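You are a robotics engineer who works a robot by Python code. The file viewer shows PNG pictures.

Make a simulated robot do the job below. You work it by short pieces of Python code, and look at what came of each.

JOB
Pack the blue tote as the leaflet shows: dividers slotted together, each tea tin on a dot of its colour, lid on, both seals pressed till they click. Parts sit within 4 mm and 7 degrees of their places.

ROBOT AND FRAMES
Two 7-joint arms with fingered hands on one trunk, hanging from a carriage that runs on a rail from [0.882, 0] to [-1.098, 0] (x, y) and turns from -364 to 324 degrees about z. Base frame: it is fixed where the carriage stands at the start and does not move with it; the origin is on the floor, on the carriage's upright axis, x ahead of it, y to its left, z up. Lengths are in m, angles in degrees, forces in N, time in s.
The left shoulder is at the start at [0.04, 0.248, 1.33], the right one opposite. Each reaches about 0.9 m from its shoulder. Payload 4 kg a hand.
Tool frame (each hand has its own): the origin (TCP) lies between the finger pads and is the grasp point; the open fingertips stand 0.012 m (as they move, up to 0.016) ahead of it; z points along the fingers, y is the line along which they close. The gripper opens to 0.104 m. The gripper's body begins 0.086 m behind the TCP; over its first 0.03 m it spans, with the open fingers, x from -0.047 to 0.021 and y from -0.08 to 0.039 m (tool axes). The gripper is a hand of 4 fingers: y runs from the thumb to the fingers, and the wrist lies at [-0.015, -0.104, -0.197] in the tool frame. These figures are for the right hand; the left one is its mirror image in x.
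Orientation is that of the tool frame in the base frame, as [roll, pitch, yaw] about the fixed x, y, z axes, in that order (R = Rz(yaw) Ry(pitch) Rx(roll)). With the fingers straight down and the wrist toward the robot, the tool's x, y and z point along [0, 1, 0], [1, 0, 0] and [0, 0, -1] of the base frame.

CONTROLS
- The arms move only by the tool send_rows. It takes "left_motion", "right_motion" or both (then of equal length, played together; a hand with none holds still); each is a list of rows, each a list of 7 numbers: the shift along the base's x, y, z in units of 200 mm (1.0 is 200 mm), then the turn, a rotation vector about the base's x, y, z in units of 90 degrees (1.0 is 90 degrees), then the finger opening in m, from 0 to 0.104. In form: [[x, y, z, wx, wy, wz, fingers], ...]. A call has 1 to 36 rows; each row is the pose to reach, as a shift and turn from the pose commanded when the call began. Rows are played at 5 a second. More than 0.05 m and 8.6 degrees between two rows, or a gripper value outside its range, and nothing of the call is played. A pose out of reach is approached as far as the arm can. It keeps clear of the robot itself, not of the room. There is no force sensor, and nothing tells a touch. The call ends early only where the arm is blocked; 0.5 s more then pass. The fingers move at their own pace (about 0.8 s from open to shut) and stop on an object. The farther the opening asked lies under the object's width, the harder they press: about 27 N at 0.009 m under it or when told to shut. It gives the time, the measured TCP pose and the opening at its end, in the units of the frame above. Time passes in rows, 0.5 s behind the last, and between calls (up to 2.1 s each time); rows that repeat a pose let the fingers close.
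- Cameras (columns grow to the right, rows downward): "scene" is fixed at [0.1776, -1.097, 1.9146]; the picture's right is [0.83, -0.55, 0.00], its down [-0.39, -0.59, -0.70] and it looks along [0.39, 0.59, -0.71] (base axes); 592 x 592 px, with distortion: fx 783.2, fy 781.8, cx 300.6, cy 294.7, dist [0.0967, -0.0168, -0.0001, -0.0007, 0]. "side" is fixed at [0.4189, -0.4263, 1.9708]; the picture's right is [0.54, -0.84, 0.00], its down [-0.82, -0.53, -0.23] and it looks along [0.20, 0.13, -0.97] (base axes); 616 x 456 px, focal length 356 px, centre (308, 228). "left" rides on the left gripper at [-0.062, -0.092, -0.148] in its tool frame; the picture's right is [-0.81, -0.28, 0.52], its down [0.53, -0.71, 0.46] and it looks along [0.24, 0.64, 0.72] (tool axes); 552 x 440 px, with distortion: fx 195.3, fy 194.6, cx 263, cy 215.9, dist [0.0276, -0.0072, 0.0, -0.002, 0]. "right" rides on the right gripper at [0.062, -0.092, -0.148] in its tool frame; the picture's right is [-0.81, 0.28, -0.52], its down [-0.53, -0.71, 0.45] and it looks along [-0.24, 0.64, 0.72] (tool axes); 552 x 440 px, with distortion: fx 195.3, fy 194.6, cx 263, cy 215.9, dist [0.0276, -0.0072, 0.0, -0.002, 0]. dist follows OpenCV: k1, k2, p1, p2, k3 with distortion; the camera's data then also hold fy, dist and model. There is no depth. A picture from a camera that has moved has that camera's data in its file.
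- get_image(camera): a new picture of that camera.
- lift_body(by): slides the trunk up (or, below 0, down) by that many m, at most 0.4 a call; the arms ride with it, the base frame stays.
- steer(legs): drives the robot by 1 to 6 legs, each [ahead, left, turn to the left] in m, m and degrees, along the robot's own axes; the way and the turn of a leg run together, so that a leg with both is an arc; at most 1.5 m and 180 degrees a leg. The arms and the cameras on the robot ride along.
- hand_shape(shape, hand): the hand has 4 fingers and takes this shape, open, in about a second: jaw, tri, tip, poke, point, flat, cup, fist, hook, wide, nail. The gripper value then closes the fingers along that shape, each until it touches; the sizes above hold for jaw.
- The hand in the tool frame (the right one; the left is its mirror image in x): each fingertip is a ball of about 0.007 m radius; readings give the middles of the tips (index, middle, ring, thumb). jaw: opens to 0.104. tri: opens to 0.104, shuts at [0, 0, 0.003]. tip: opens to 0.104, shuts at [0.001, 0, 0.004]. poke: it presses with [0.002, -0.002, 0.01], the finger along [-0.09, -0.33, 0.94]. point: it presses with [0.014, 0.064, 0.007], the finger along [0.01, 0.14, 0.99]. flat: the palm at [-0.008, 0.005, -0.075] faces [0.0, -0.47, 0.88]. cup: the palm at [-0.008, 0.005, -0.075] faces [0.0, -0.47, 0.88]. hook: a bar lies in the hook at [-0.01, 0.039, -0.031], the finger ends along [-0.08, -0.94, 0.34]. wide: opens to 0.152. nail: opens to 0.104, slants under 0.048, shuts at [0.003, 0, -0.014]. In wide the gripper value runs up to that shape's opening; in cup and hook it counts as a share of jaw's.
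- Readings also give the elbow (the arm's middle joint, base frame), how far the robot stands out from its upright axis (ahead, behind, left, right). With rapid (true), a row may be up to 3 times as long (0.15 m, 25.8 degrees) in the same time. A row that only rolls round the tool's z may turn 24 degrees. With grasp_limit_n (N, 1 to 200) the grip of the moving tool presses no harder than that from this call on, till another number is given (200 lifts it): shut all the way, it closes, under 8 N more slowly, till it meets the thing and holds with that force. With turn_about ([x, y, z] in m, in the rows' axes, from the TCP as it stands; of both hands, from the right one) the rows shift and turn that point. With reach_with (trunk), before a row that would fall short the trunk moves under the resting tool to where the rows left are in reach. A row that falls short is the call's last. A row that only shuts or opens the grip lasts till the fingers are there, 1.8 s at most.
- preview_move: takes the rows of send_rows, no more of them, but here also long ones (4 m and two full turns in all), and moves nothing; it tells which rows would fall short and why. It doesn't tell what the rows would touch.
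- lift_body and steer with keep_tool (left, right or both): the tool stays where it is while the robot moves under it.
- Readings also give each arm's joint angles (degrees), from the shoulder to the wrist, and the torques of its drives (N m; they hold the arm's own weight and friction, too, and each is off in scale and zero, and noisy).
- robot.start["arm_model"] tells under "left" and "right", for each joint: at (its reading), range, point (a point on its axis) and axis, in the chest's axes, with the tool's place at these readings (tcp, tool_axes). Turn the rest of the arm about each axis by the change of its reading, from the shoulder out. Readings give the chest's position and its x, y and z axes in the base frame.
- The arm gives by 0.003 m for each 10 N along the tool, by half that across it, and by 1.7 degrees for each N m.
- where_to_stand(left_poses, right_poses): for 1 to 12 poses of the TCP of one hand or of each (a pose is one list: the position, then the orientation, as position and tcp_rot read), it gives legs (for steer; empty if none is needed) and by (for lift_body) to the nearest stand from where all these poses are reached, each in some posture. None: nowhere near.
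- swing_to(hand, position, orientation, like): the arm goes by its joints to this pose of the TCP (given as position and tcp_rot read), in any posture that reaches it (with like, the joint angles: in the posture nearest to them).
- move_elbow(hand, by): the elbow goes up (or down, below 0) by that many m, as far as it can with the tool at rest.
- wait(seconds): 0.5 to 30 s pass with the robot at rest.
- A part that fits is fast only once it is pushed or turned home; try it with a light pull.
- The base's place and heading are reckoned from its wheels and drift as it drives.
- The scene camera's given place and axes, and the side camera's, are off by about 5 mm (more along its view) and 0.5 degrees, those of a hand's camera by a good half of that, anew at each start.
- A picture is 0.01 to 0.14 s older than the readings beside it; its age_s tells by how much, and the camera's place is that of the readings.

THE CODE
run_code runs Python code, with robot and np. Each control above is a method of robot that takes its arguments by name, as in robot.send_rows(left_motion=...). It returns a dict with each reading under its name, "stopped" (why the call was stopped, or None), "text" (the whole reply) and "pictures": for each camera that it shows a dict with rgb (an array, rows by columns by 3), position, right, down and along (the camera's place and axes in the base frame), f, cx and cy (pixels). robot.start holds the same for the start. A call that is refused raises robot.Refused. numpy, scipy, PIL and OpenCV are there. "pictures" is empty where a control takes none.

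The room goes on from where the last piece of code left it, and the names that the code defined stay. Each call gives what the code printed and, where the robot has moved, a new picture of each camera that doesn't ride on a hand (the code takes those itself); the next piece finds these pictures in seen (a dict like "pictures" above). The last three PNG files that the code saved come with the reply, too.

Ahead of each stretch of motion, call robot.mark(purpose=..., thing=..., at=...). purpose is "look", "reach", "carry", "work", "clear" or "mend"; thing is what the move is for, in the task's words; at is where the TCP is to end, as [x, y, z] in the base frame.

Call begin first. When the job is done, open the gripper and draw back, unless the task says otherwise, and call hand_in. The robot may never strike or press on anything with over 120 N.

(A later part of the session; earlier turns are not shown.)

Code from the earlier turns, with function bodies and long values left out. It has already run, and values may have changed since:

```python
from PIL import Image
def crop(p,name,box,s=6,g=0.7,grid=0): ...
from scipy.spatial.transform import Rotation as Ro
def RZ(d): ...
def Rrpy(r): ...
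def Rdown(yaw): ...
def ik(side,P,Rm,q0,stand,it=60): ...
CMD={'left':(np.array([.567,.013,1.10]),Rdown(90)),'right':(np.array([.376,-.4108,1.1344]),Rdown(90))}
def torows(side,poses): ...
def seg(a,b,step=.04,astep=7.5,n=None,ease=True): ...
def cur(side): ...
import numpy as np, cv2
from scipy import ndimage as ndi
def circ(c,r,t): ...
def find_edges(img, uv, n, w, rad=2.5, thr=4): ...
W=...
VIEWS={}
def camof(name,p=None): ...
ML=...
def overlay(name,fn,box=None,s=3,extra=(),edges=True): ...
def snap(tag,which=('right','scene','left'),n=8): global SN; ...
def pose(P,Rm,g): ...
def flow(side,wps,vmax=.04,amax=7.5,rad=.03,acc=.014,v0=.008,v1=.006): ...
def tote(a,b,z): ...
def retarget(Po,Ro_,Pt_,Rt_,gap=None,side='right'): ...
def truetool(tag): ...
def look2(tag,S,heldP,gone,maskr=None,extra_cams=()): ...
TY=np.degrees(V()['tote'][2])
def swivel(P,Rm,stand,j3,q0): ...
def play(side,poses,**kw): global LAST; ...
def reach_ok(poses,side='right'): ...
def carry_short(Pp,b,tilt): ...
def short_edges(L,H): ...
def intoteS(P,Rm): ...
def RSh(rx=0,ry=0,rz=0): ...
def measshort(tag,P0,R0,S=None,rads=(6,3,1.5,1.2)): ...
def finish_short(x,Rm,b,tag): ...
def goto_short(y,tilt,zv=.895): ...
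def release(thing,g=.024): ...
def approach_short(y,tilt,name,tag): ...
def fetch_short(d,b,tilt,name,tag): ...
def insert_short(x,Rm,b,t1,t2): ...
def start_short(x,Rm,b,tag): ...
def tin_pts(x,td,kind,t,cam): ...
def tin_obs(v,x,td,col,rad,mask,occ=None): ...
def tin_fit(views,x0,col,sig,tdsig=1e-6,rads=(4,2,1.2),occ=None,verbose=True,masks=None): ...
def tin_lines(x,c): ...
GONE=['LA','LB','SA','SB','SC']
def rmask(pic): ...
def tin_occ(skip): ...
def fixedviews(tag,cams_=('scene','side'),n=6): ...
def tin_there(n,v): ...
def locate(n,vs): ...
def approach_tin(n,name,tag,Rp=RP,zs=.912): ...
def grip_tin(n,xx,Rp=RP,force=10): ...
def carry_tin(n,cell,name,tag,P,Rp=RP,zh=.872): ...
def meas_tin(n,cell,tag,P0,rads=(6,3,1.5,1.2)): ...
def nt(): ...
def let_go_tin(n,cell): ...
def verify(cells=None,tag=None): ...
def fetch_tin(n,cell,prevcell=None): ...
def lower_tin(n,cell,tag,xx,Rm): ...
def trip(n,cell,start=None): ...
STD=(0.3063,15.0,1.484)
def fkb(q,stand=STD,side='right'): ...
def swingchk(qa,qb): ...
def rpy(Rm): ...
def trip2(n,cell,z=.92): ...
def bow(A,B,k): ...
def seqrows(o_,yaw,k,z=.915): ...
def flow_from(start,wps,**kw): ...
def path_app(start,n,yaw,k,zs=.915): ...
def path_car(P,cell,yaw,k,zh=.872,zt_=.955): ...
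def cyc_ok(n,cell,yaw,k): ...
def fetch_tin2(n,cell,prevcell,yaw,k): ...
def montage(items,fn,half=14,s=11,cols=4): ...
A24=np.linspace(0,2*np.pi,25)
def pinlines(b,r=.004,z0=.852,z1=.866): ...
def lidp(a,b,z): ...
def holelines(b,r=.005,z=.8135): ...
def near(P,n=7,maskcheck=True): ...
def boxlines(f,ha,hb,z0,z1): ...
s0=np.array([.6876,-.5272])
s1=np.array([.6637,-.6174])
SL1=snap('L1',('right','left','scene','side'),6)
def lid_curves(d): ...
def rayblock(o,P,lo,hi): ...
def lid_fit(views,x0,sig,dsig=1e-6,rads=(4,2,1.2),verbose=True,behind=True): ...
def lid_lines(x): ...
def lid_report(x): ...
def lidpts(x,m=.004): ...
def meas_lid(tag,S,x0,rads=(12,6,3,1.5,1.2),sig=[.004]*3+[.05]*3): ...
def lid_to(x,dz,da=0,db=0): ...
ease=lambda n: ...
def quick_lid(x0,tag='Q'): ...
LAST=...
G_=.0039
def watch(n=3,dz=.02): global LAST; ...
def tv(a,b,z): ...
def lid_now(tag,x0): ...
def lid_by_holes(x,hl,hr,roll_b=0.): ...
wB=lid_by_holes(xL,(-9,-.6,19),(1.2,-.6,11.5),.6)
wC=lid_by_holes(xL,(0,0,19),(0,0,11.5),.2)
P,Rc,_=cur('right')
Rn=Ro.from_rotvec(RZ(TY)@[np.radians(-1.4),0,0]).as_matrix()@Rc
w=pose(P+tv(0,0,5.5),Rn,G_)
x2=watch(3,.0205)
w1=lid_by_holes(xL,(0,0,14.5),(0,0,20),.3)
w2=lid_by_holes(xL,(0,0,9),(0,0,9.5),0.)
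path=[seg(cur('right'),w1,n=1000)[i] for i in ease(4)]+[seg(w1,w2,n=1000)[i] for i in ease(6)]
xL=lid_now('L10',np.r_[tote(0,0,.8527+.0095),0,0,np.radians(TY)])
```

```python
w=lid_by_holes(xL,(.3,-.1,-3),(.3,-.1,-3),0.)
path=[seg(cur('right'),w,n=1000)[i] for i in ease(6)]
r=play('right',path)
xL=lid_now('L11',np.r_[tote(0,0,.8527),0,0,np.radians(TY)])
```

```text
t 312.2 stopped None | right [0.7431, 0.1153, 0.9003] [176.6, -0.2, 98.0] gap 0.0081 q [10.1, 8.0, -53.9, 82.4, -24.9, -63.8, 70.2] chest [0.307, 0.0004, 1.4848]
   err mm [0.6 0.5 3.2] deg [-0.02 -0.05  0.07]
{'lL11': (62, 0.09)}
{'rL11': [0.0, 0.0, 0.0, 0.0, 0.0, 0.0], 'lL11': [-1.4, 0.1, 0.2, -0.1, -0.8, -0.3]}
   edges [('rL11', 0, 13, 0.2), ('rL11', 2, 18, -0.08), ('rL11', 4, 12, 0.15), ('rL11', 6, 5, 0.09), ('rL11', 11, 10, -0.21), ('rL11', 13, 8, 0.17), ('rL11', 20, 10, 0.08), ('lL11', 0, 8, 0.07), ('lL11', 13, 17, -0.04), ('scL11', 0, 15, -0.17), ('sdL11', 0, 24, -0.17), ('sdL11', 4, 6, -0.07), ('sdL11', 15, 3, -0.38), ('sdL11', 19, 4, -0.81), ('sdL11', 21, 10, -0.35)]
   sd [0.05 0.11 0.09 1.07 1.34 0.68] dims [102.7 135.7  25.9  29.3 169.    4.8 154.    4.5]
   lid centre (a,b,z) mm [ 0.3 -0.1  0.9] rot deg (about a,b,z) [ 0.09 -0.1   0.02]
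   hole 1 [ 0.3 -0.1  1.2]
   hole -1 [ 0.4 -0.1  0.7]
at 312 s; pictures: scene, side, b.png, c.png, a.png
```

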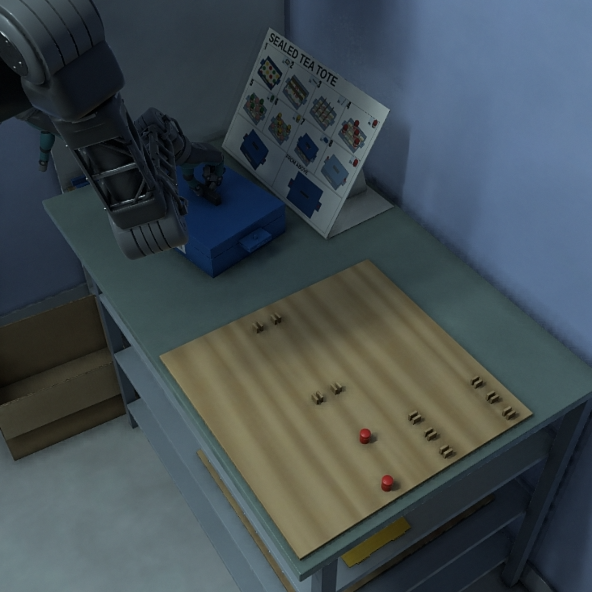

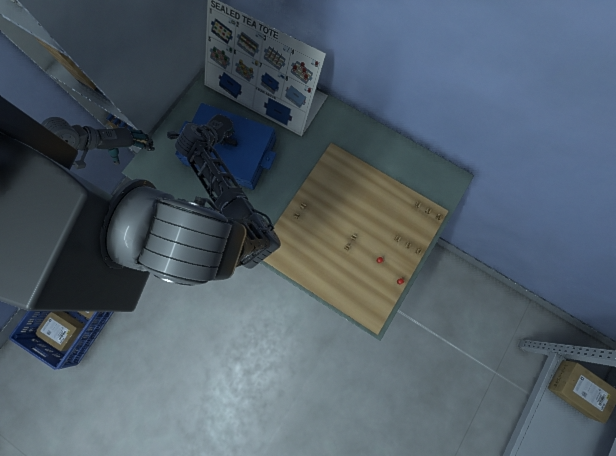

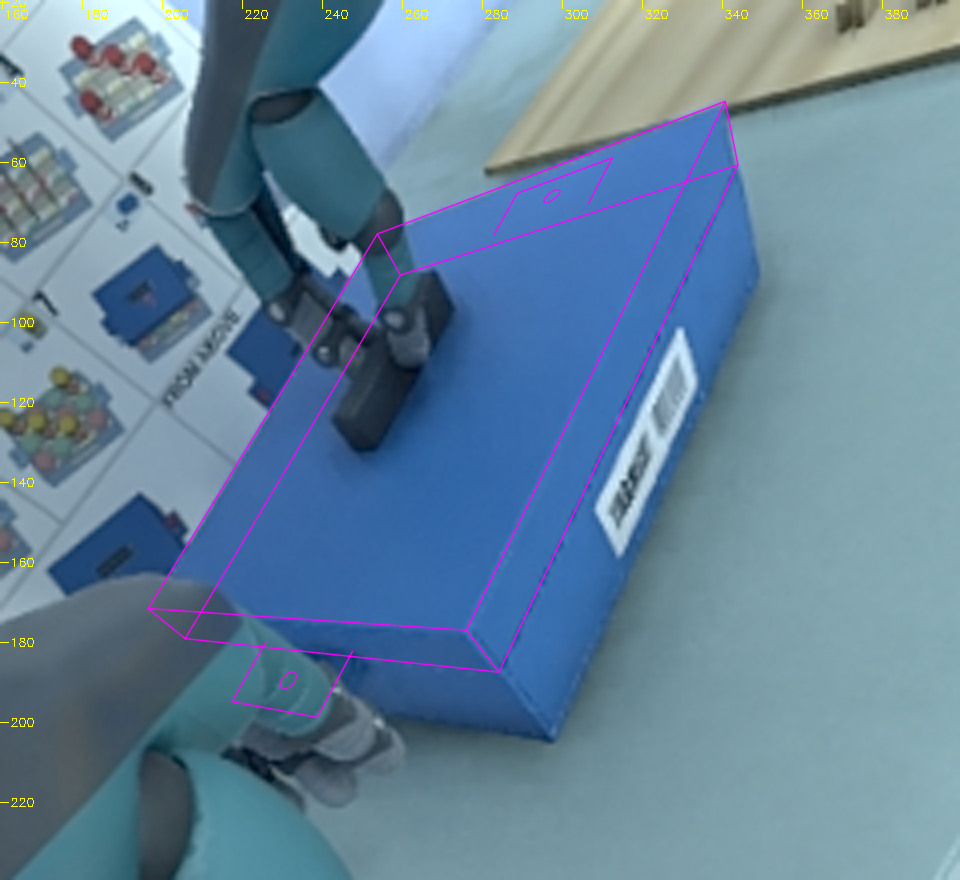

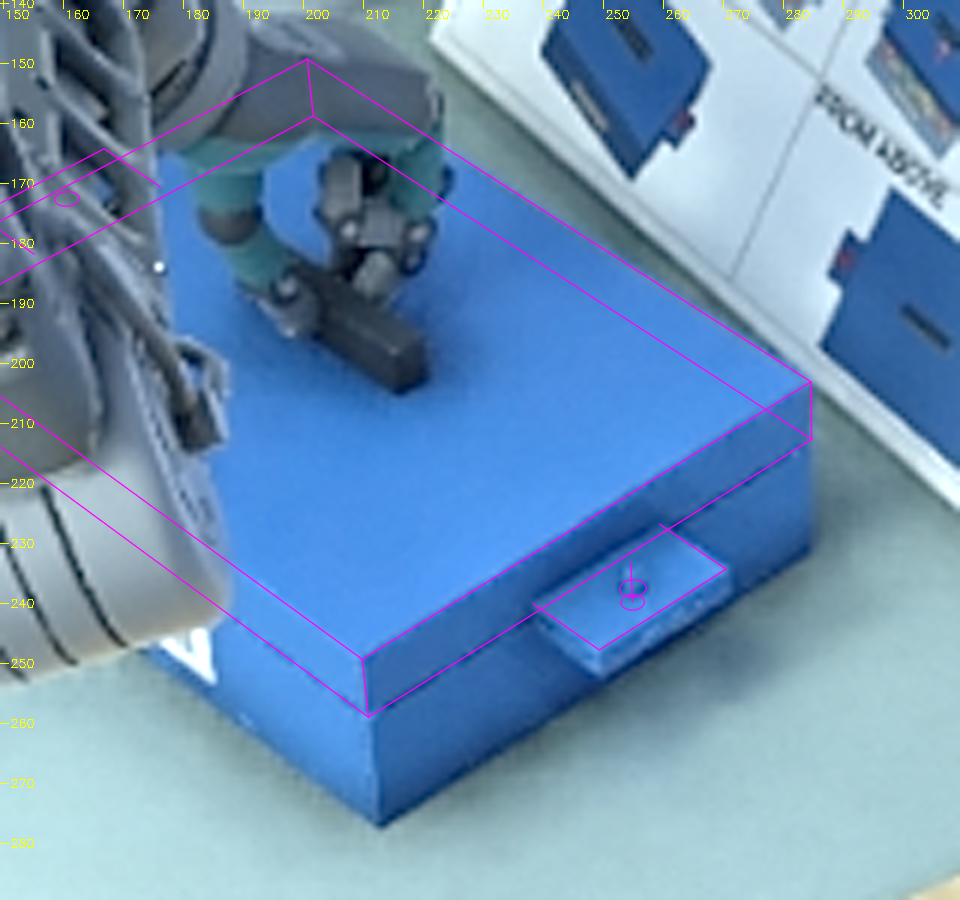

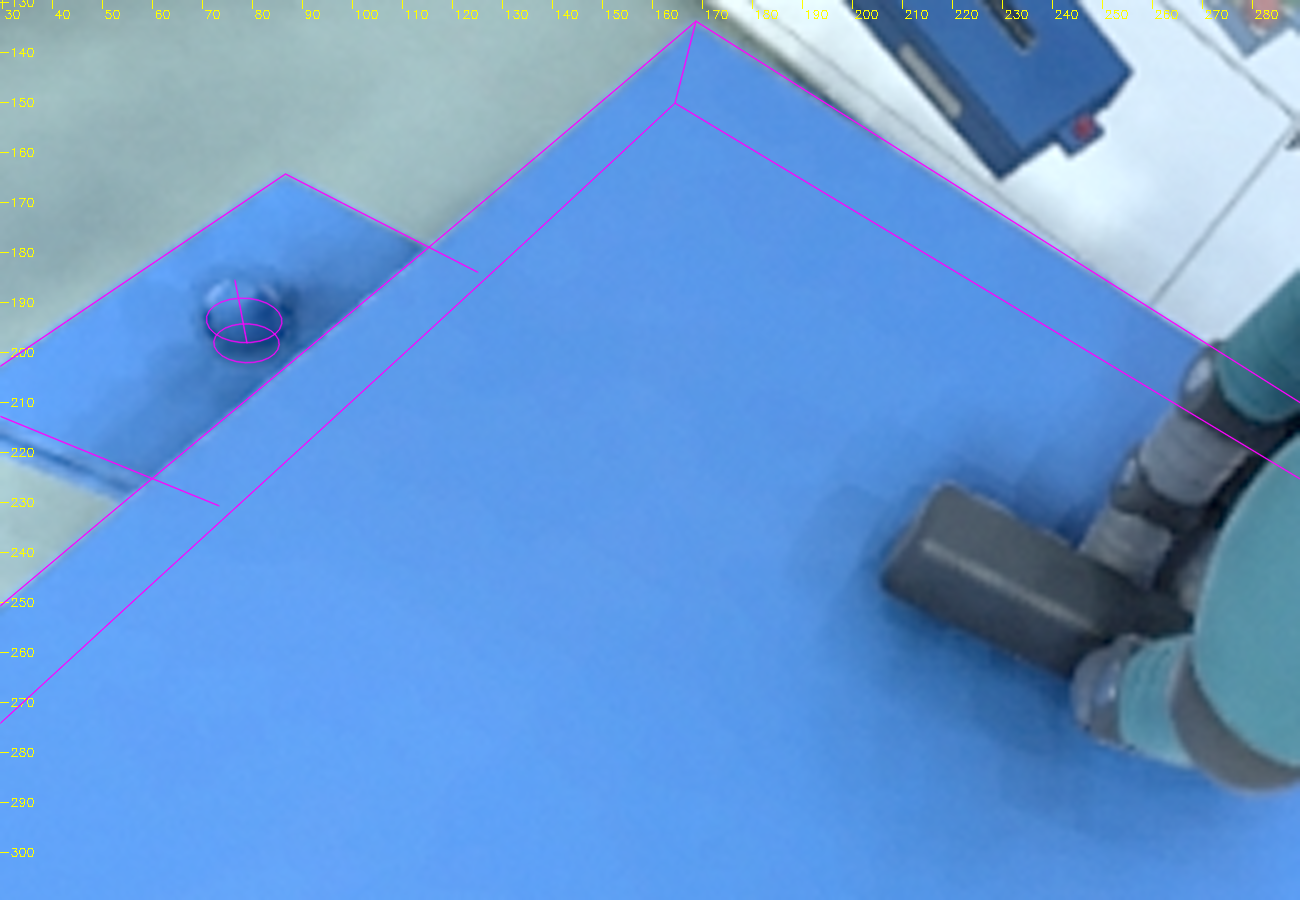

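```python
def seallines(xy,r=.008,z0=.8096,z1=.828): return [circ([*xy,z0],r,A24),circ([*xy,z1],r,A24)]
it=[]
for s_ in (s0,s1):
    P=np.r_[s_,.819]; it+=[(v,P,seallines(s_)) for v in near(P,4)+['scL11','sdL11']]
montage(it,'a.png',half=17,s=9)
crop(SL1['right'],'b.png',(200,100,460,200),5);
```

```text
at 312 s; pictures: t.png, a.png, b.png
```

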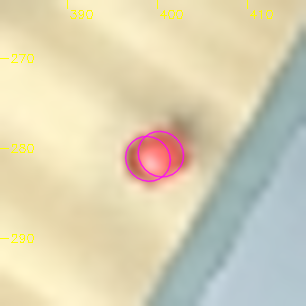

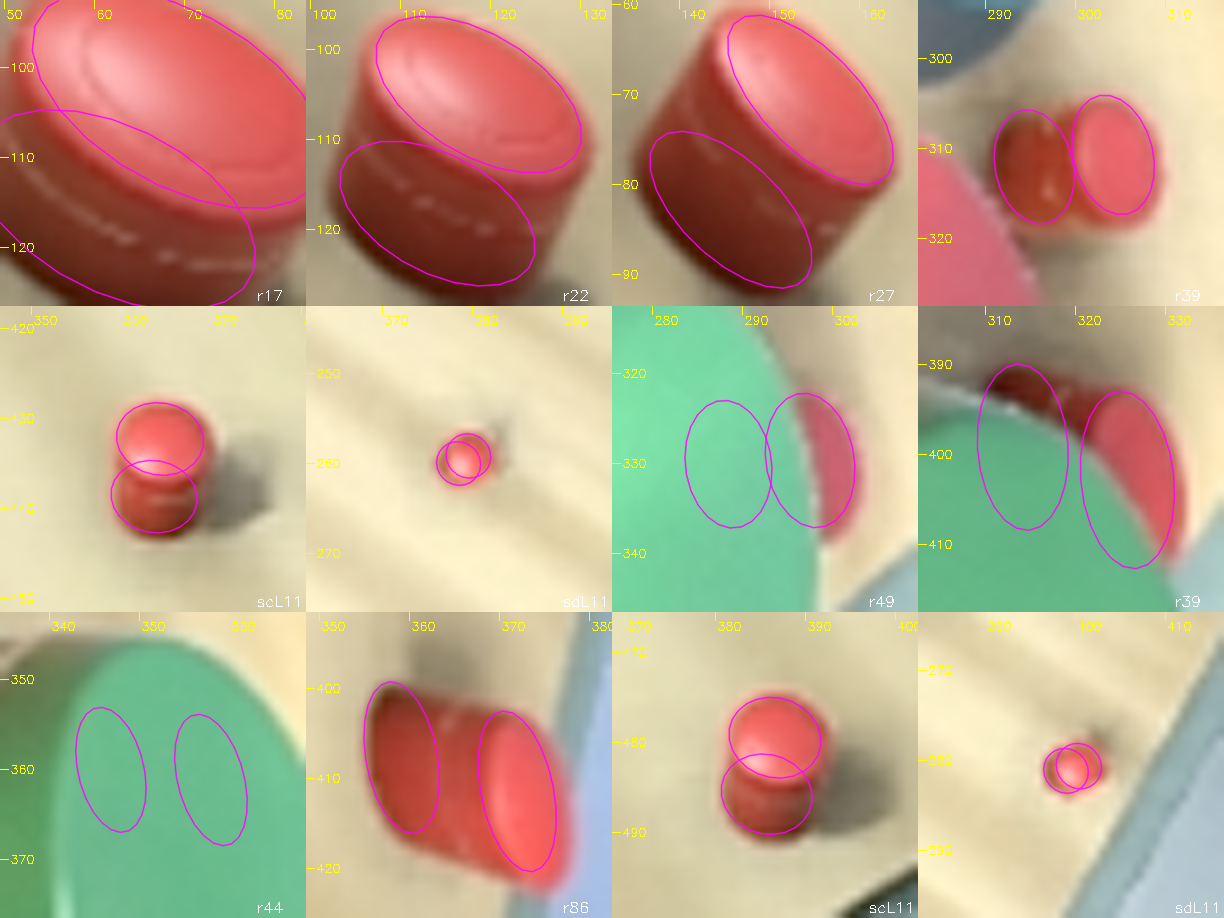

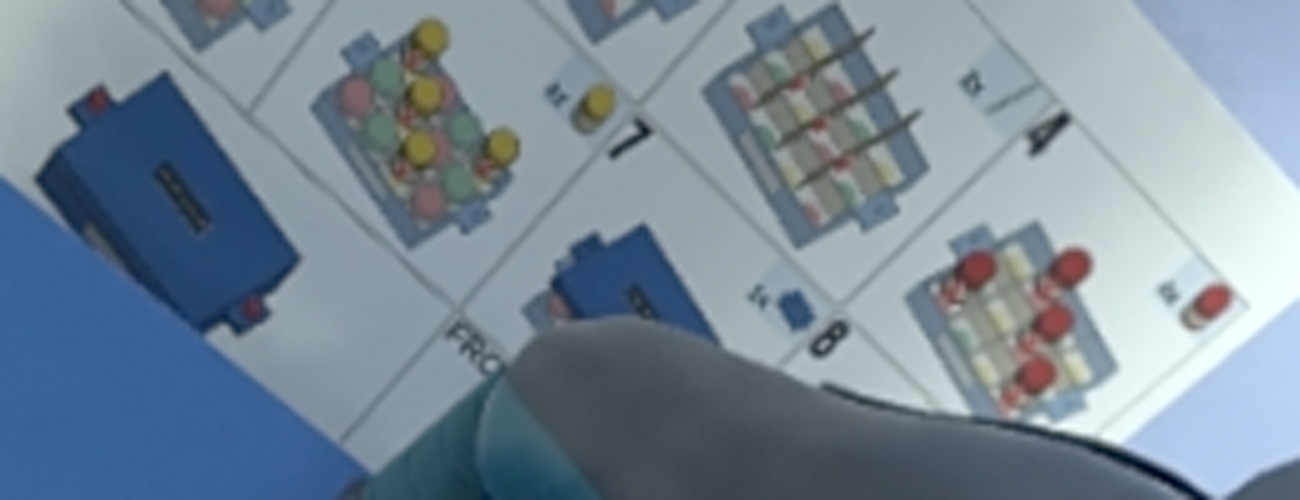

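```python
SD_=np.array([.009,.0185])
def seal_pts(x,kind,t,c):
    Rm=Ro.from_rotvec([x[3],x[4],0]).as_matrix(); r,h=x[5:7]; cl=Rm.T@(c.t-x[:3]); a0=np.arctan2(cl[1],cl[0]); half=np.arccos(min(1,r/np.hypot(cl[0],cl[1])))
    if kind=='top': L_=np.c_[(r-.0004)*np.cos(t),(r-.0004)*np.sin(t),h-.0003+0*t]
    elif kind=='bot': L_=np.c_[r*np.cos(t),r*np.sin(t),0*t]
    else: a=a0+(half if kind=='s+' else -half); L_=np.c_[r*np.cos(a)+0*t,r*np.sin(a)+0*t,t*h]
    return L_@Rm.T+x[:3]
def seal_fit(views,x0,sig,dsig=1e-6,rads=(3,2,1.2),verbose=True,masks=None,occ=None):
    x=np.r_[x0[:5],SD_]; m=x.copy(); s=np.r_[sig,dsig,dsig]; cs={v:camof(v) for v in views}
    for rad in rads:
        obs=[]; Rm=Ro.from_rotvec([x[3],x[4],0]).as_matrix()
        for v in views:
            c=cs[v]; cl=Rm.T@(c.t-x[:3]); a0=np.arctan2(cl[1],cl[0]); half=np.arccos(min(1,x[5]/np.hypot(cl[0],cl[1]))); Hh,Ww=VIEWS[v]['img'].shape[:2]
            pxm=np.linalg.norm(np.diff(c.proj(np.array([x[:3],x[:3]+c.R[:,0]*.001])),axis=0)); N=int(np.clip(pxm*20,6,16))
            for kind,t in [('top',a0+np.linspace(half+.1,2*np.pi-half-.1,N)),('bot',a0+np.linspace(-half+.15,half-.15,N)),('s+',np.linspace(.15,.85,max(3,N//2))),('s-',np.linspace(.15,.85,max(3,N//2)))]:
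                P=seal_pts(x,kind,t,c); uv=c.proj(P); tg=c.proj(seal_pts(x,kind,t+1e-4,c))-uv; n=np.stack([tg[:,1],-tg[:,0]],1); n/=np.linalg.norm(n,axis=1)[:,None]
                n*=np.sign(((uv-c.proj(np.array([x[:3]+Rm[:,2]*x[6]/2])))*n).sum(1))[:,None]
                ok=(uv[:,0]>5)&(uv[:,0]<Ww-6)&(uv[:,1]>5)&(uv[:,1]<Hh-6); mk=(masks or {}).get(v)
                if mk is not None: ui=np.clip(np.round(uv).astype(int),0,[Ww-1,Hh-1]); ok&=~mk[ui[:,1],ui[:,0]]
                if occ is not None: ok&=~occ(c.t,P)
                if ok.sum()<2: continue
                e,k,g_=find_edges(VIEWS[v]['img'],uv[ok],n[ok],W['R'],rad)
                if k.sum()>=2: k&=g_>.35*np.percentile(g_[k],80); obs.append((v,kind,t[ok][k],e[k],n[ok][k]))
        def rr(x): return np.concatenate([((cs[v].proj(seal_pts(x,k,t,cs[v]))-e)*n).sum(1)/.3 for v,k,t,e,n in obs])
        for _ in range(5):
            r0=rr(x); J=np.stack([(rr(x+np.eye(len(x))[j]*1e-6)-r0)/1e-6 for j in range(len(x))],1); ww=1/(1+(r0/max(1,1.5*np.median(abs(r0))))**2)
            Hs=J.T@(J*ww[:,None])+np.diag(1/s**2); x=x-np.linalg.solve(Hs,J.T@(ww*r0)+(x-m)/s**2)
    if verbose:
        print('   edges',[(v,k,len(t),round(float(np.median(((cs[v].proj(seal_pts(x,k,t,cs[v]))-e)*n).sum(1))),2)) for v,k,t,e,n in obs if len(t)])
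        print('   x',np.round(x,4),'sd',np.round(np.sqrt(np.diag(np.linalg.inv(Hs)))*1000,2))
    return x
def seal_lines(x,c):
    return [seal_pts(x,'top',A24,c),seal_pts(x,'bot',A24,c),seal_pts(x,'s+',np.array([0,1.]),c),seal_pts(x,'s-',np.array([0,1.]),c)]
xs0=seal_fit(['r17','r22','r27','r39','scL11'],[*s0,.8096,0,0],[.002,.002,.0002,1e-4,1e-4],dsig=.002)
SD_=xs0[5:].copy()
xs1=seal_fit(['r86','scL11','sdL11'],[*s1,.8096,0,0],[.002,.002,.0002,1e-4,1e-4])
montage([(v,xs0[:3]+[0,0,.009],seal_lines(xs0,camof(v))) for v in ['r17','r22','r27','r39']]+[(v,xs1[:3]+[0,0,.009],seal_lines(xs1,camof(v))) for v in ['r86','scL11']],'a.png',half=28,s=7,cols=3)
```

```text
edges [('r17', 'top', 16, -0.42), ('r17', 'bot', 13, -0.07), ('r17', 's+', 7, -0.2), ('r17', 's-', 8, 0.23), ('r22', 'top', 16, 0.05), ('r22', 'bot', 14, -0.26), ('r22', 's+', 8, -0.09), ('r22', 's-', 8, 0.25), ('r27', 'top', 15, 0.15), ('r27', 'bot', 11, -0.09), ('r27', 's+', 4, 0.99), ('r27', 's-', 8, -0.88), ('r39', 'top', 14, 0.38), ('r39', 'bot', 14, 0.25), ('r39', 's+', 7, -0.2), ('r39', 's-', 7, 0.47), ('scL11', 'top', 11, 0.28), ('scL11', 'bot', 10, 0.2), ('scL11', 's+', 5, 0.48), ('scL11', 's-', 5, 0.19)]
   x [ 0.688  -0.528   0.8096 -0.     -0.      0.0088  0.0196] sd [0.03 0.06 0.1  0.1  0.1  0.03 0.14]
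   edges [('r86', 'top', 15, -0.03), ('r86', 'bot', 12, 0.09), ('r86', 's+', 7, 0.22), ('r86', 's-', 7, 0.42), ('scL11', 'top', 12, -0.05), ('scL11', 'bot', 11, 0.21), ('scL11', 's+', 4, 0.69), ('scL11', 's-', 6, 0.06), ('sdL11', 'top', 6, 0.38), ('sdL11', 'bot', 6, 0.59), ('sdL11', 's+', 3, 0.38), ('sdL11', 's-', 3, 0.23)]
   x [ 0.6636 -0.6187  0.8101 -0.     -0.      0.0088  0.0196] sd [0.09 0.1  0.11 0.1  0.1  0.   0.  ]
at 312 s; pictures: t.png, a.png
```

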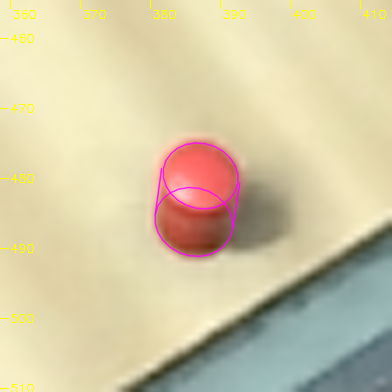

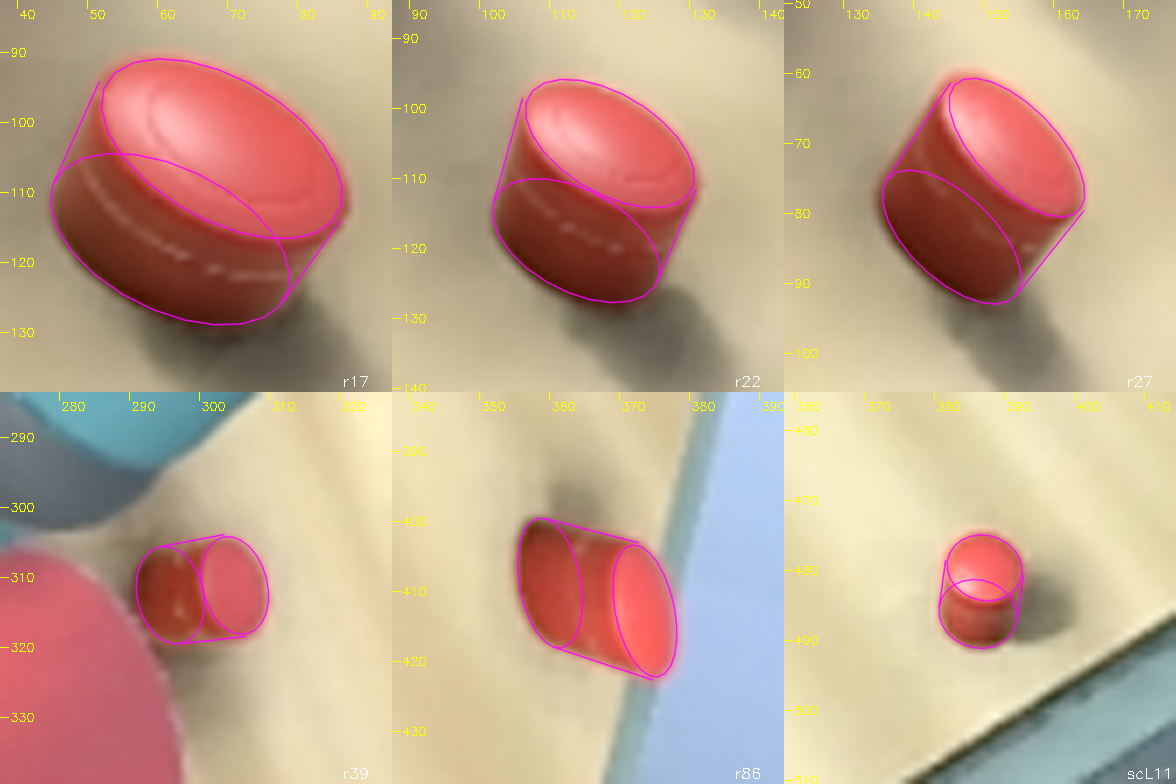

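```python
s0=xs0[:2].copy(); s1=xs1[:2].copy()
CMD['left']=(np.array(LAST['left_position']),Rrpy(LAST['left_tcp_rot'])); print(CMD['left'][0],LAST['left_joint angles'],LAST['left_elbow'])
YR=90+TY-11; YLf=90+TY+11; PINR=tote(0,-.154,.8702); PINL=tote(0,.154,.8702); HS=.0165
cL=camof('lL11'); 
def leftcam_at(P,Rm):
    P0,R0_=CMD['left']; D=Rm@R0_.T; c=cL.adj(np.zeros(6)); c.t=P+D@(cL.t-P0); c.R=D@cL.R; return c
for P_,y_ in [((.535,.317,.91),60),((.46,.36,.91),55),((.46,.36,.90),65),((.47,.38,.90),50),((.46,.34,.91),75),((.45,.33,.92),60)]:
    c=leftcam_at(np.array(P_),Rdown(y_)); uv=c.proj(np.array([PINL,PINL-[0,0,.013],PINL+[0,0,.025]])); ui=np.round(uv).astype(int)
    print(P_,y_,np.round(c.t,3),ui.tolist(),ML[ui[:,1],ui[:,0]],[np.round(x) for x in ik('left',P_,Rdown(y_),LAST['left_joint angles'],STD,20)])
```

```text
[0.5357 0.3156 0.9109] [-26.6, 47.8, -20.2, 111.2, 45.4, -31.8, -23.5] [0.1484, 0.4564, 1.2701]
(0.535, 0.317, 0.91) 60 [0.424 0.312 1.06 ] [[227, 185], [232, 189], [217, 176]] [ True  True  True] [array([-24.,  52., -25., 111.,  44., -29., -19.]), np.float64(0.0), np.float64(33.0)]
(0.46, 0.36, 0.91) 55 [0.348 0.364 1.06 ] [[212, 167], [216, 171], [202, 159]] [ True  True  True] [array([-32.,  70., -29., 112.,  60., -11., -28.]), np.float64(0.0), np.float64(32.0)]
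(0.46, 0.36, 0.9) 65 [0.349 0.345 1.05 ] [[225, 148], [230, 152], [216, 138]] [False False False] [array([-42.,  59., -16., 112.,  46., -16., -17.]), np.float64(0.0), np.float64(24.0)]
(0.47, 0.38, 0.9) 50 [0.359 0.394 1.05 ] [[208, 164], [213, 169], [198, 156]] [ True  True False] [array([-21.,  72., -38., 106.,  90., -12., -59.]), np.float64(0.0), np.float64(38.0)]
(0.46, 0.34, 0.91) 75 [0.354 0.306 1.06 ] [[240, 144], [244, 149], [232, 134]] [False False False] [array([-48.,  44.,  -7., 117.,  31., -24.,  -7.]), np.float64(0.0), np.float64(18.0)]
(0.45, 0.33, 0.92) 60 [0.339 0.325 1.07 ] [[212, 173], [217, 177], [203, 165]] [ True  True  True] [array([-45.,  60., -15., 118.,  42., -18., -16.]), np.float64(0.0), np.float64(21.0)]
at 312 s; pictures: none, as the robot has not moved
```

```python
LP=pose([.465,.365,.895],Rdown(63),.104)
c=leftcam_at(LP[0],LP[1]); print(np.round(c.proj(np.array([PINL,PINL-[0,0,.013]]))))
def seal_rows(start,xy,ypick,pin,yput,k):
    P,Rc,_=start; y0=np.degrees(np.arctan2(Rc[1,0],Rc[0,0]))
    return [pose(np.r_[P[:2],.92],Rc,.03),pose([*bow(P,xy,k),.915],Rdown((y0+ypick)/2),.03),pose([*xy,.88],Rdown(ypick),.03),pose([*xy,.826],Rdown(ypick),.03),
            pose([*xy,.88],Rdown(ypick),0),pose([*bow(xy,pin,k),.93],Rdown((ypick+yput)/2),0),pose([*pin[:2],.92],Rdown(yput),0),pose([*pin[:2],.865],Rdown(yput),0)]
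def prev2(rows,nleft):
    lr=[cur('left')]*nleft+[LP]*(len(rows)-nleft)
    return robot.preview_move(right_motion=torows('right',rows),left_motion=torows('left',lr))['text']
for first,second,nm in ((s1,s0,'s1,s0'),(s0,s1,'s0,s1')):
  for yp in (80,95,110):
    for k in (0,.1):
        A_=seal_rows(cur('right'),first,yp,PINR,YR,k); B_=seal_rows(A_[-1],second,yp,PINL,YLf,k)
        t=prev2(A_+B_,9); print(nm,yp,k,[l[:150] for l in t.split('\n') if 'fingertips' not in l])
```

```text
[[223. 147.]
 [227. 152.]]
s1,s0 80 0 ['every row is in reach']
s1,s0 80 0.1 ['every row is in reach']
s1,s0 95 0 ['every row is in reach']
s1,s0 95 0.1 ['every row is in reach']
s1,s0 110 0 ['every row is in reach']
s1,s0 110 0.1 ['every row is in reach']
s0,s1 80 0 ['every row is in reach']
s0,s1 80 0.1 ['every row is in reach']
s0,s1 95 0 ['every row is in reach']
s0,s1 95 0.1 ['every row is in reach']
s0,s1 110 0 ['every row is in reach']
s0,s1 110 0.1 ['every row is in reach']
at 312 s; pictures: scene, side
```

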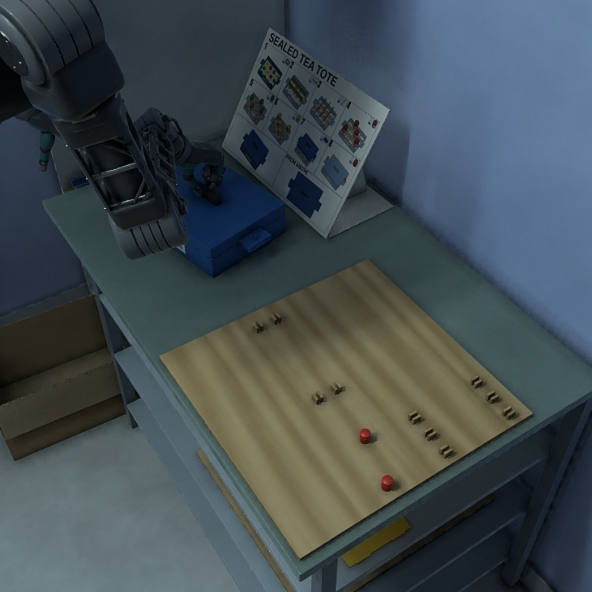

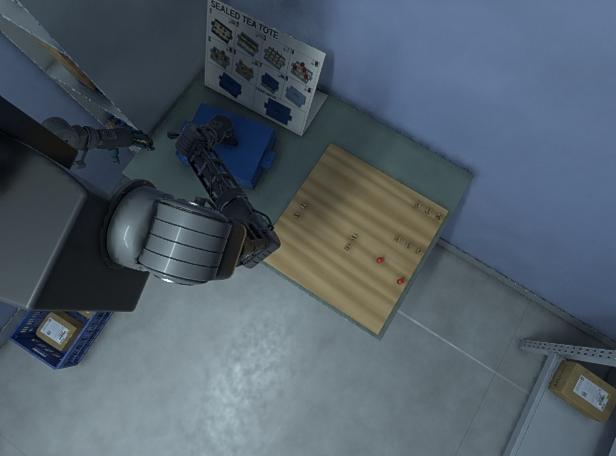

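```python
P,Rc,_=cur('right')
robot.mark(purpose='clear',thing='lid',at=list(map(float,P+[0,0,.03])))
play('right',[pose(P+[0,0,.003],Rc,G_),pose(P+[0,0,.003],Rc,.03)])
RR=Rdown(YR); ZS=.8096+HS
def seal_approach(xy,Rp,left=None):
    P,Rc,g0=cur('right'); y0=np.degrees(np.arctan2(Rc[1,0],Rc[0,0])); y1=np.degrees(np.arctan2(Rp[1,0],Rp[0,0]))
    path=flow('right',[(np.r_[P[:2],.93],Rc,g0),([*bow(P,xy,.04),.92],Rdown((y0+y1)/2),.04),([*xy,.885],Rp,.052),([*xy,ZS+.026],Rp,.052)],vmax=.045,amax=8,rad=.025)
    assert reach_ok(path+[pose([*xy,ZS],Rp,.03)])
    robot.mark(purpose='reach',thing='seal',at=[*map(float,xy),float(ZS)])
    return path
def seal_look(xy):
    tag=nt(); S=snap(tag,('right',),6); look2(tag,S,None,GONE,maskr=rmask(S['right']))
    x=seal_fit(['r'+tag],[*xy,.8096,0,0],[.003,.003,.0002,1e-4,1e-4],rads=(4,2,1.2),masks={'r'+tag:None})
    Pt,Rt=truetool('r'+tag); print('   seal in tool',np.round(Rt.T@(x[:3]-Pt)*1000,1),'hand off',np.round((Pt-CMD['right'][0])*1000,1),LAST['right_fingertips'])
    overlay('r'+tag,'a.png',(200,200,320,320),8,extra=seal_lines(x,camof('r'+tag)),edges=False); return x,Pt
play('right',seal_approach(s0,RR))
xs,Pt=seal_look(s0)
```

```text
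t 314.0 stopped None | right [0.743, 0.1152, 0.9006] [176.7, -0.3, 98.0] gap 0.0295 q [10.1, 8.0, -53.9, 82.5, -24.8, -64.0, 70.1] chest [0.307, 0.0006, 1.4847]
   err mm [0.5 0.4 0.5] deg [0.07 0.06 0.07]
t 318.1 stopped None | right [0.6866, -0.5281, 0.8506] [-179.8, -0.3, 90.7] gap 0.0506 q [-44.4, 57.1, -3.3, 77.6, -36.1, 0.2, 104.5] chest [0.3065, 0.0007, 1.4854]
   err mm [-1.4 -0.1 -1.5] deg [0.3  0.2  0.07]
{'r98': (42, 0.07)}
{'r98': [0.2, 1.3, 0.2, -1.0, -0.2, -0.6]}
   edges [('r98', 'top', 16, 0.08), ('r98', 'bot', 15, 0.13), ('r98', 's+', 8, 0.08), ('r98', 's-', 5, 0.59)]
   x [ 0.6873 -0.5286  0.8095 -0.     -0.      0.0088  0.0196] sd [0.13 0.11 0.2  0.1  0.1  0.   0.  ]
   seal in tool [-0.9  1.  43.2] hand off [-1.7  0.2  0.7] [[0.0086, 0.0334, 0.0045], [-0.0083, 0.032, 0.0045], [-0.0254, -0.0068, -0.056], [-0.0007, -0.0342, 0.0029]]
at 318 s; pictures: scene, side, a.png
```

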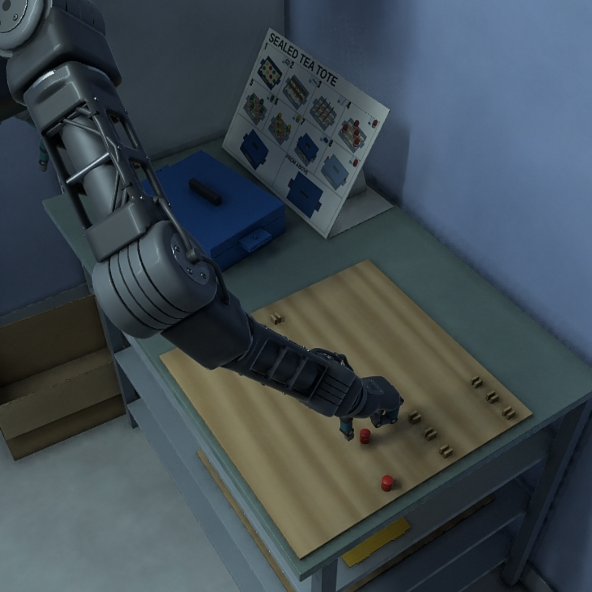

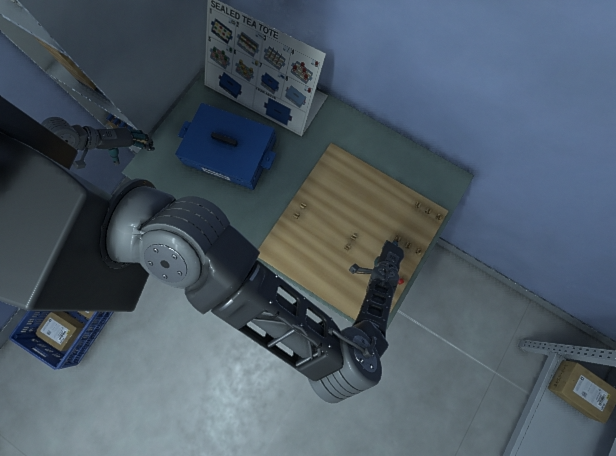

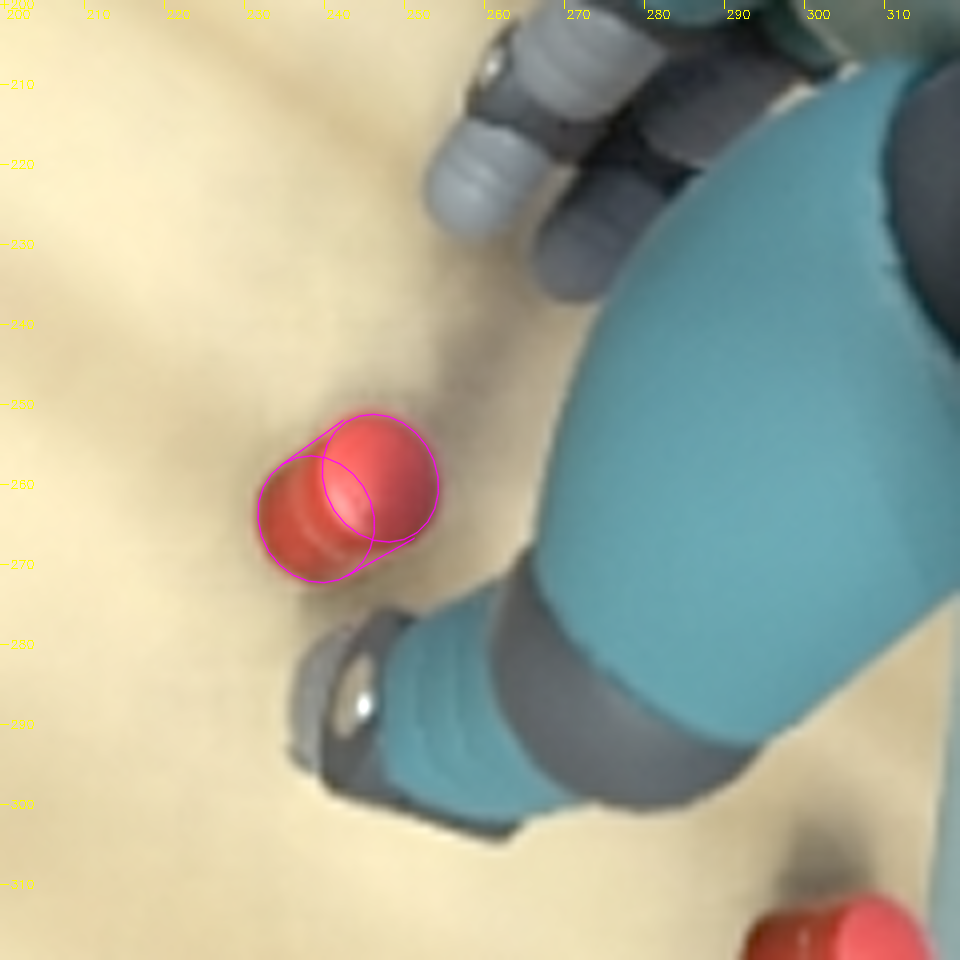

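```python
GS=.0075
def seal_grip(x,Pt,Rp):
    P,Rc,g0=cur('right'); tgt=P+(np.r_[x[:2],ZS]-Rp@[0,.0008,0]-Pt)
    play('right',[pose(tgt+[0,0,dz],Rp,g_) for dz,g_ in[(.019,.046),(.009,.037),(.002,.029),(0,.025)]])
    tag=nt(); S=snap(tag,('right',),6); look2(tag,S,None,GONE,maskr=rmask(S['right']))
    x2=seal_fit(['r'+tag],x[:5],[.002,.002,.0002,1e-4,1e-4],rads=(2.5,1.5,1.2),masks={'r'+tag:handmask(S['right'])})
    Pt2,Rt=truetool('r'+tag); off=Rt.T@(x2[:3]-Pt2); print('   seal in tool',np.round(off*1000,1),LAST['right_fingertips'])
    overlay('r'+tag,'a.png',(210,200,310,300),8,extra=seal_lines(x2,camof('r'+tag)),edges=False)
    fix=off[:2]-[0,.0008]; rows=[]
    if np.linalg.norm(fix)>.0012: tgt=tgt+Rp@np.r_[fix,0]; rows=[pose(tgt,Rp,.025)]
    assert np.linalg.norm(fix)<.004
    r=play('right',rows+[pose(tgt,Rp,GS)],grasp_limit_n=5); print(r['right_fingertips'])
    return seal_inhand(np.r_[x2[:5]])
def handmask(pic,grow=2):
    a=np.asarray(pic['rgb'],np.float32); s_=a.sum(2)+1e-3; red=(a[...,0]-.5*a[...,1]-.5*a[...,2])/s_
    teal=((a[...,1]+a[...,2])/2-a[...,0])/s_; blue=(a[...,2]-a[...,1])/s_
    m_=(red<.02)&(blue<.085)&(rmask(pic)>0)
    return ndi.binary_dilation(ndi.binary_opening(m_,iterations=1),iterations=grow)
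def seal_inhand(x0,views_extra=(),sig=[.0015,.0015,.0004,.1,.1],fn='b.png'):
    tag=nt(); S=snap(tag,('right',),6); look2(tag,S,None,GONE,maskr=rmask(S['right'])); hm=handmask(S['right'])
    x=seal_fit(['r'+tag],x0[:5],sig,rads=(2.5,1.5,1.2),masks={'r'+tag:hm}); Pt,Rt=truetool('r'+tag)
    print('   bottom in tool',np.round(Rt.T@(x[:3]-Pt)*1000,1),'axis in tool',np.round(Rt.T@Ro.from_rotvec([x[3],x[4],0]).as_matrix()[:,2],3))
    overlay('r'+tag,fn,(215,205,295,285),11,extra=seal_lines(x,camof('r'+tag)),edges=False); Image.fromarray((hm[205:285,215:295]*255).astype(np.uint8)).resize((320,320),0).save('c.png')
    return x,Pt,Rt
xs,Pt,Rt=seal_grip(xs,Pt,RR)
```

```text
t 319.4 stopped None | right [0.6878, -0.5287, 0.8253] [-179.9, -0.2, 90.6] gap 0.0285 q [-37.6, 52.7, -6.0, 70.9, -37.8, 3.1, 101.5] chest [0.3066, 0.0007, 1.4854]
   err mm [-0.4  0.1 -0.1] deg [ 0.2   0.1  -0.03]
{'r99': (37, 0.05)}
{'r99': [1.4, 0.3, -0.5, -0.3, 0.3, -0.3]}
   edges [('r99', 'top', 9, -0.22), ('r99', 'bot', 10, -0.1), ('r99', 's-', 8, 0.24)]
   x [ 0.6885 -0.5292  0.8096 -0.      0.      0.0088  0.0196] sd [0.17 0.12 0.2  0.1  0.1  0.   0.  ]
   seal in tool [-0.3 -1.  17. ] [[0.0081, 0.0193, 0.0035], [-0.0087, 0.0192, 0.0031], [-0.0254, -0.0068, -0.056], [0.0002, -0.0185, 0.0018]]
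t 320.3 stopped None | right [0.6867, -0.5294, 0.8255] [-179.9, -0.2, 90.6] gap 0.0178 q [-38.0, 52.4, -5.4, 70.9, -37.9, 3.3, 101.3] chest [0.3066, 0.0007, 1.4854]
   err mm [ 0.3 -0.3  0.1] deg [ 0.2   0.1  -0.03]
[[0.0076, 0.014, 0.0042], [-0.0094, 0.013, 0.0042], [-0.0254, -0.0068, -0.056], [0.0003, -0.0158, 0.0018]]
{'r100': (40, 0.04)}
{'r100': [1.1, -0.3, -0.5, 0.2, 0.3, 0.1]}
   edges [('r100', 'top', 8, -0.01), ('r100', 'bot', 9, -0.02), ('r100', 's-', 8, 0.18)]
   x [ 0.6879 -0.5303  0.8096 -0.0032  0.0518  0.0088  0.0196] sd [ 0.35  0.19  0.39 19.4  31.64  0.    0.  ]
   bottom in tool [ 0.3  0.3 16.6] axis in tool [ 0.005  0.05  -0.999]
at 320 s; pictures: scene, side, a.png, b.png, c.png
```

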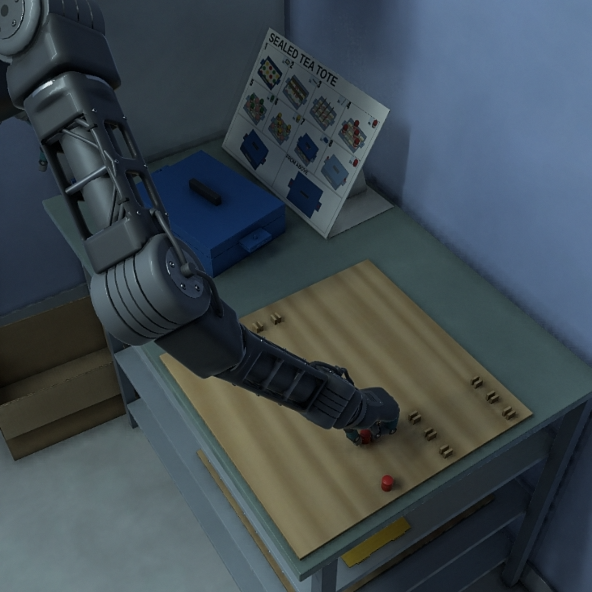

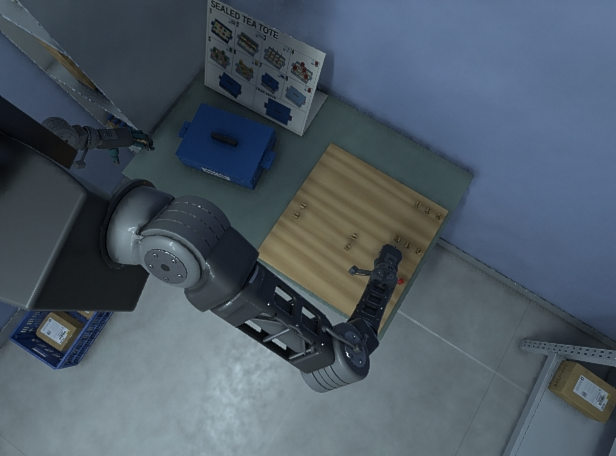

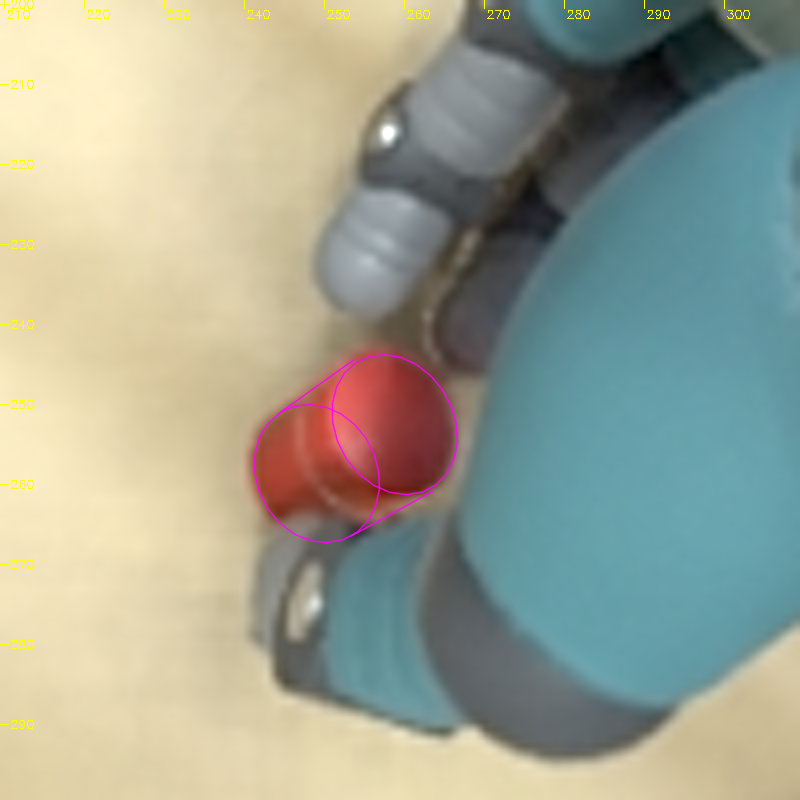

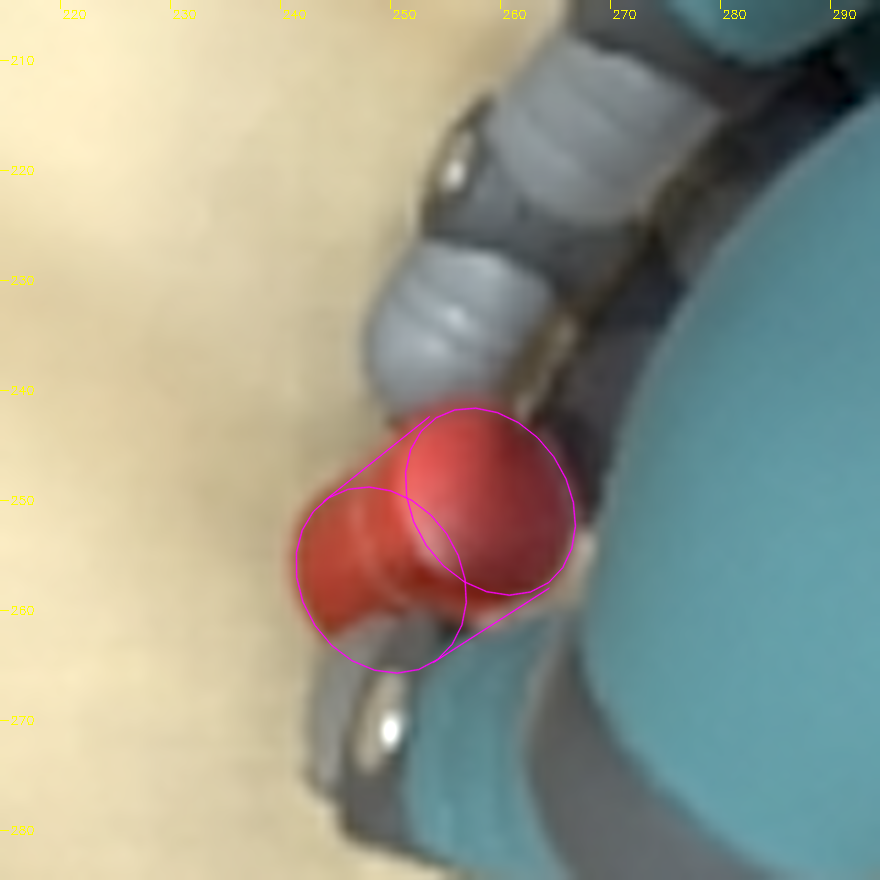

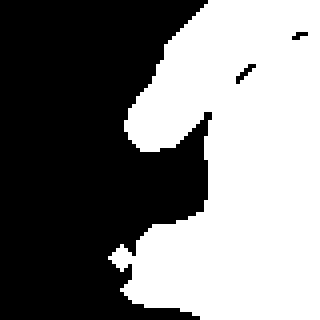

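```python
def seal_carry(x,Pt,Rt,pin,Rput):
    P,Rc,g0=cur('right'); hold=Rt.T@(x[:3]-Pt); tgt=pin+[0,0,.0045]-Rput@hold
    y0=np.degrees(np.arctan2(Rc[1,0],Rc[0,0])); y1=np.degrees(np.arctan2(Rput[1,0],Rput[0,0]))
    zt_=.905 if pin[1]<.1 else .94
    path=flow('right',[(np.r_[P[:2],.87],Rc,g0),([*bow(P,tgt,.04),zt_-.005],Rdown((y0+y1)/2),g0),(np.r_[tgt[:2],zt_+.005],Rput,g0),(tgt,Rput,g0)],vmax=.042,amax=7,rad=.022)
    assert reach_ok(path+[pose(tgt-[0,0,.026],Rput,g0)])
    robot.mark(purpose='carry',thing='seal',at=list(map(float,tgt-[0,0,.017])))
    play('right',path); print(LAST['right_fingertips']); return hold
holdS=seal_carry(xs,Pt,Rt,PINR,RR)
SS=snap('S1',('right','left','scene','side'),8)
crop(SS['right'],'a.png',(120,150,320,330),6,grid=10); crop(SS['scene'],'b.png',(215,195,295,265),12,grid=10); crop(SS['left'],'c.png',(260,20,340,90),12,grid=10);
```

```text
t 324.0 stopped None | right [0.7724, -0.0366, 0.8907] [-179.9, -0.2, 90.6] gap 0.012 q [5.0, 27.0, -47.3, 94.5, -13.3, -62.2, 71.6] chest [0.3061, -0.0005, 1.4844]
   err mm [ 0.   1.3 -0.6] deg [ 0.2   0.1  -0.03]
[[0.009, 0.013, 0.0037], [-0.008, 0.0107, 0.0024], [-0.0243, -0.006, -0.0646], [-0.0001, -0.0138, 0.003]]
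at 324 s; pictures: scene, side, a.png, b.png, c.png
```

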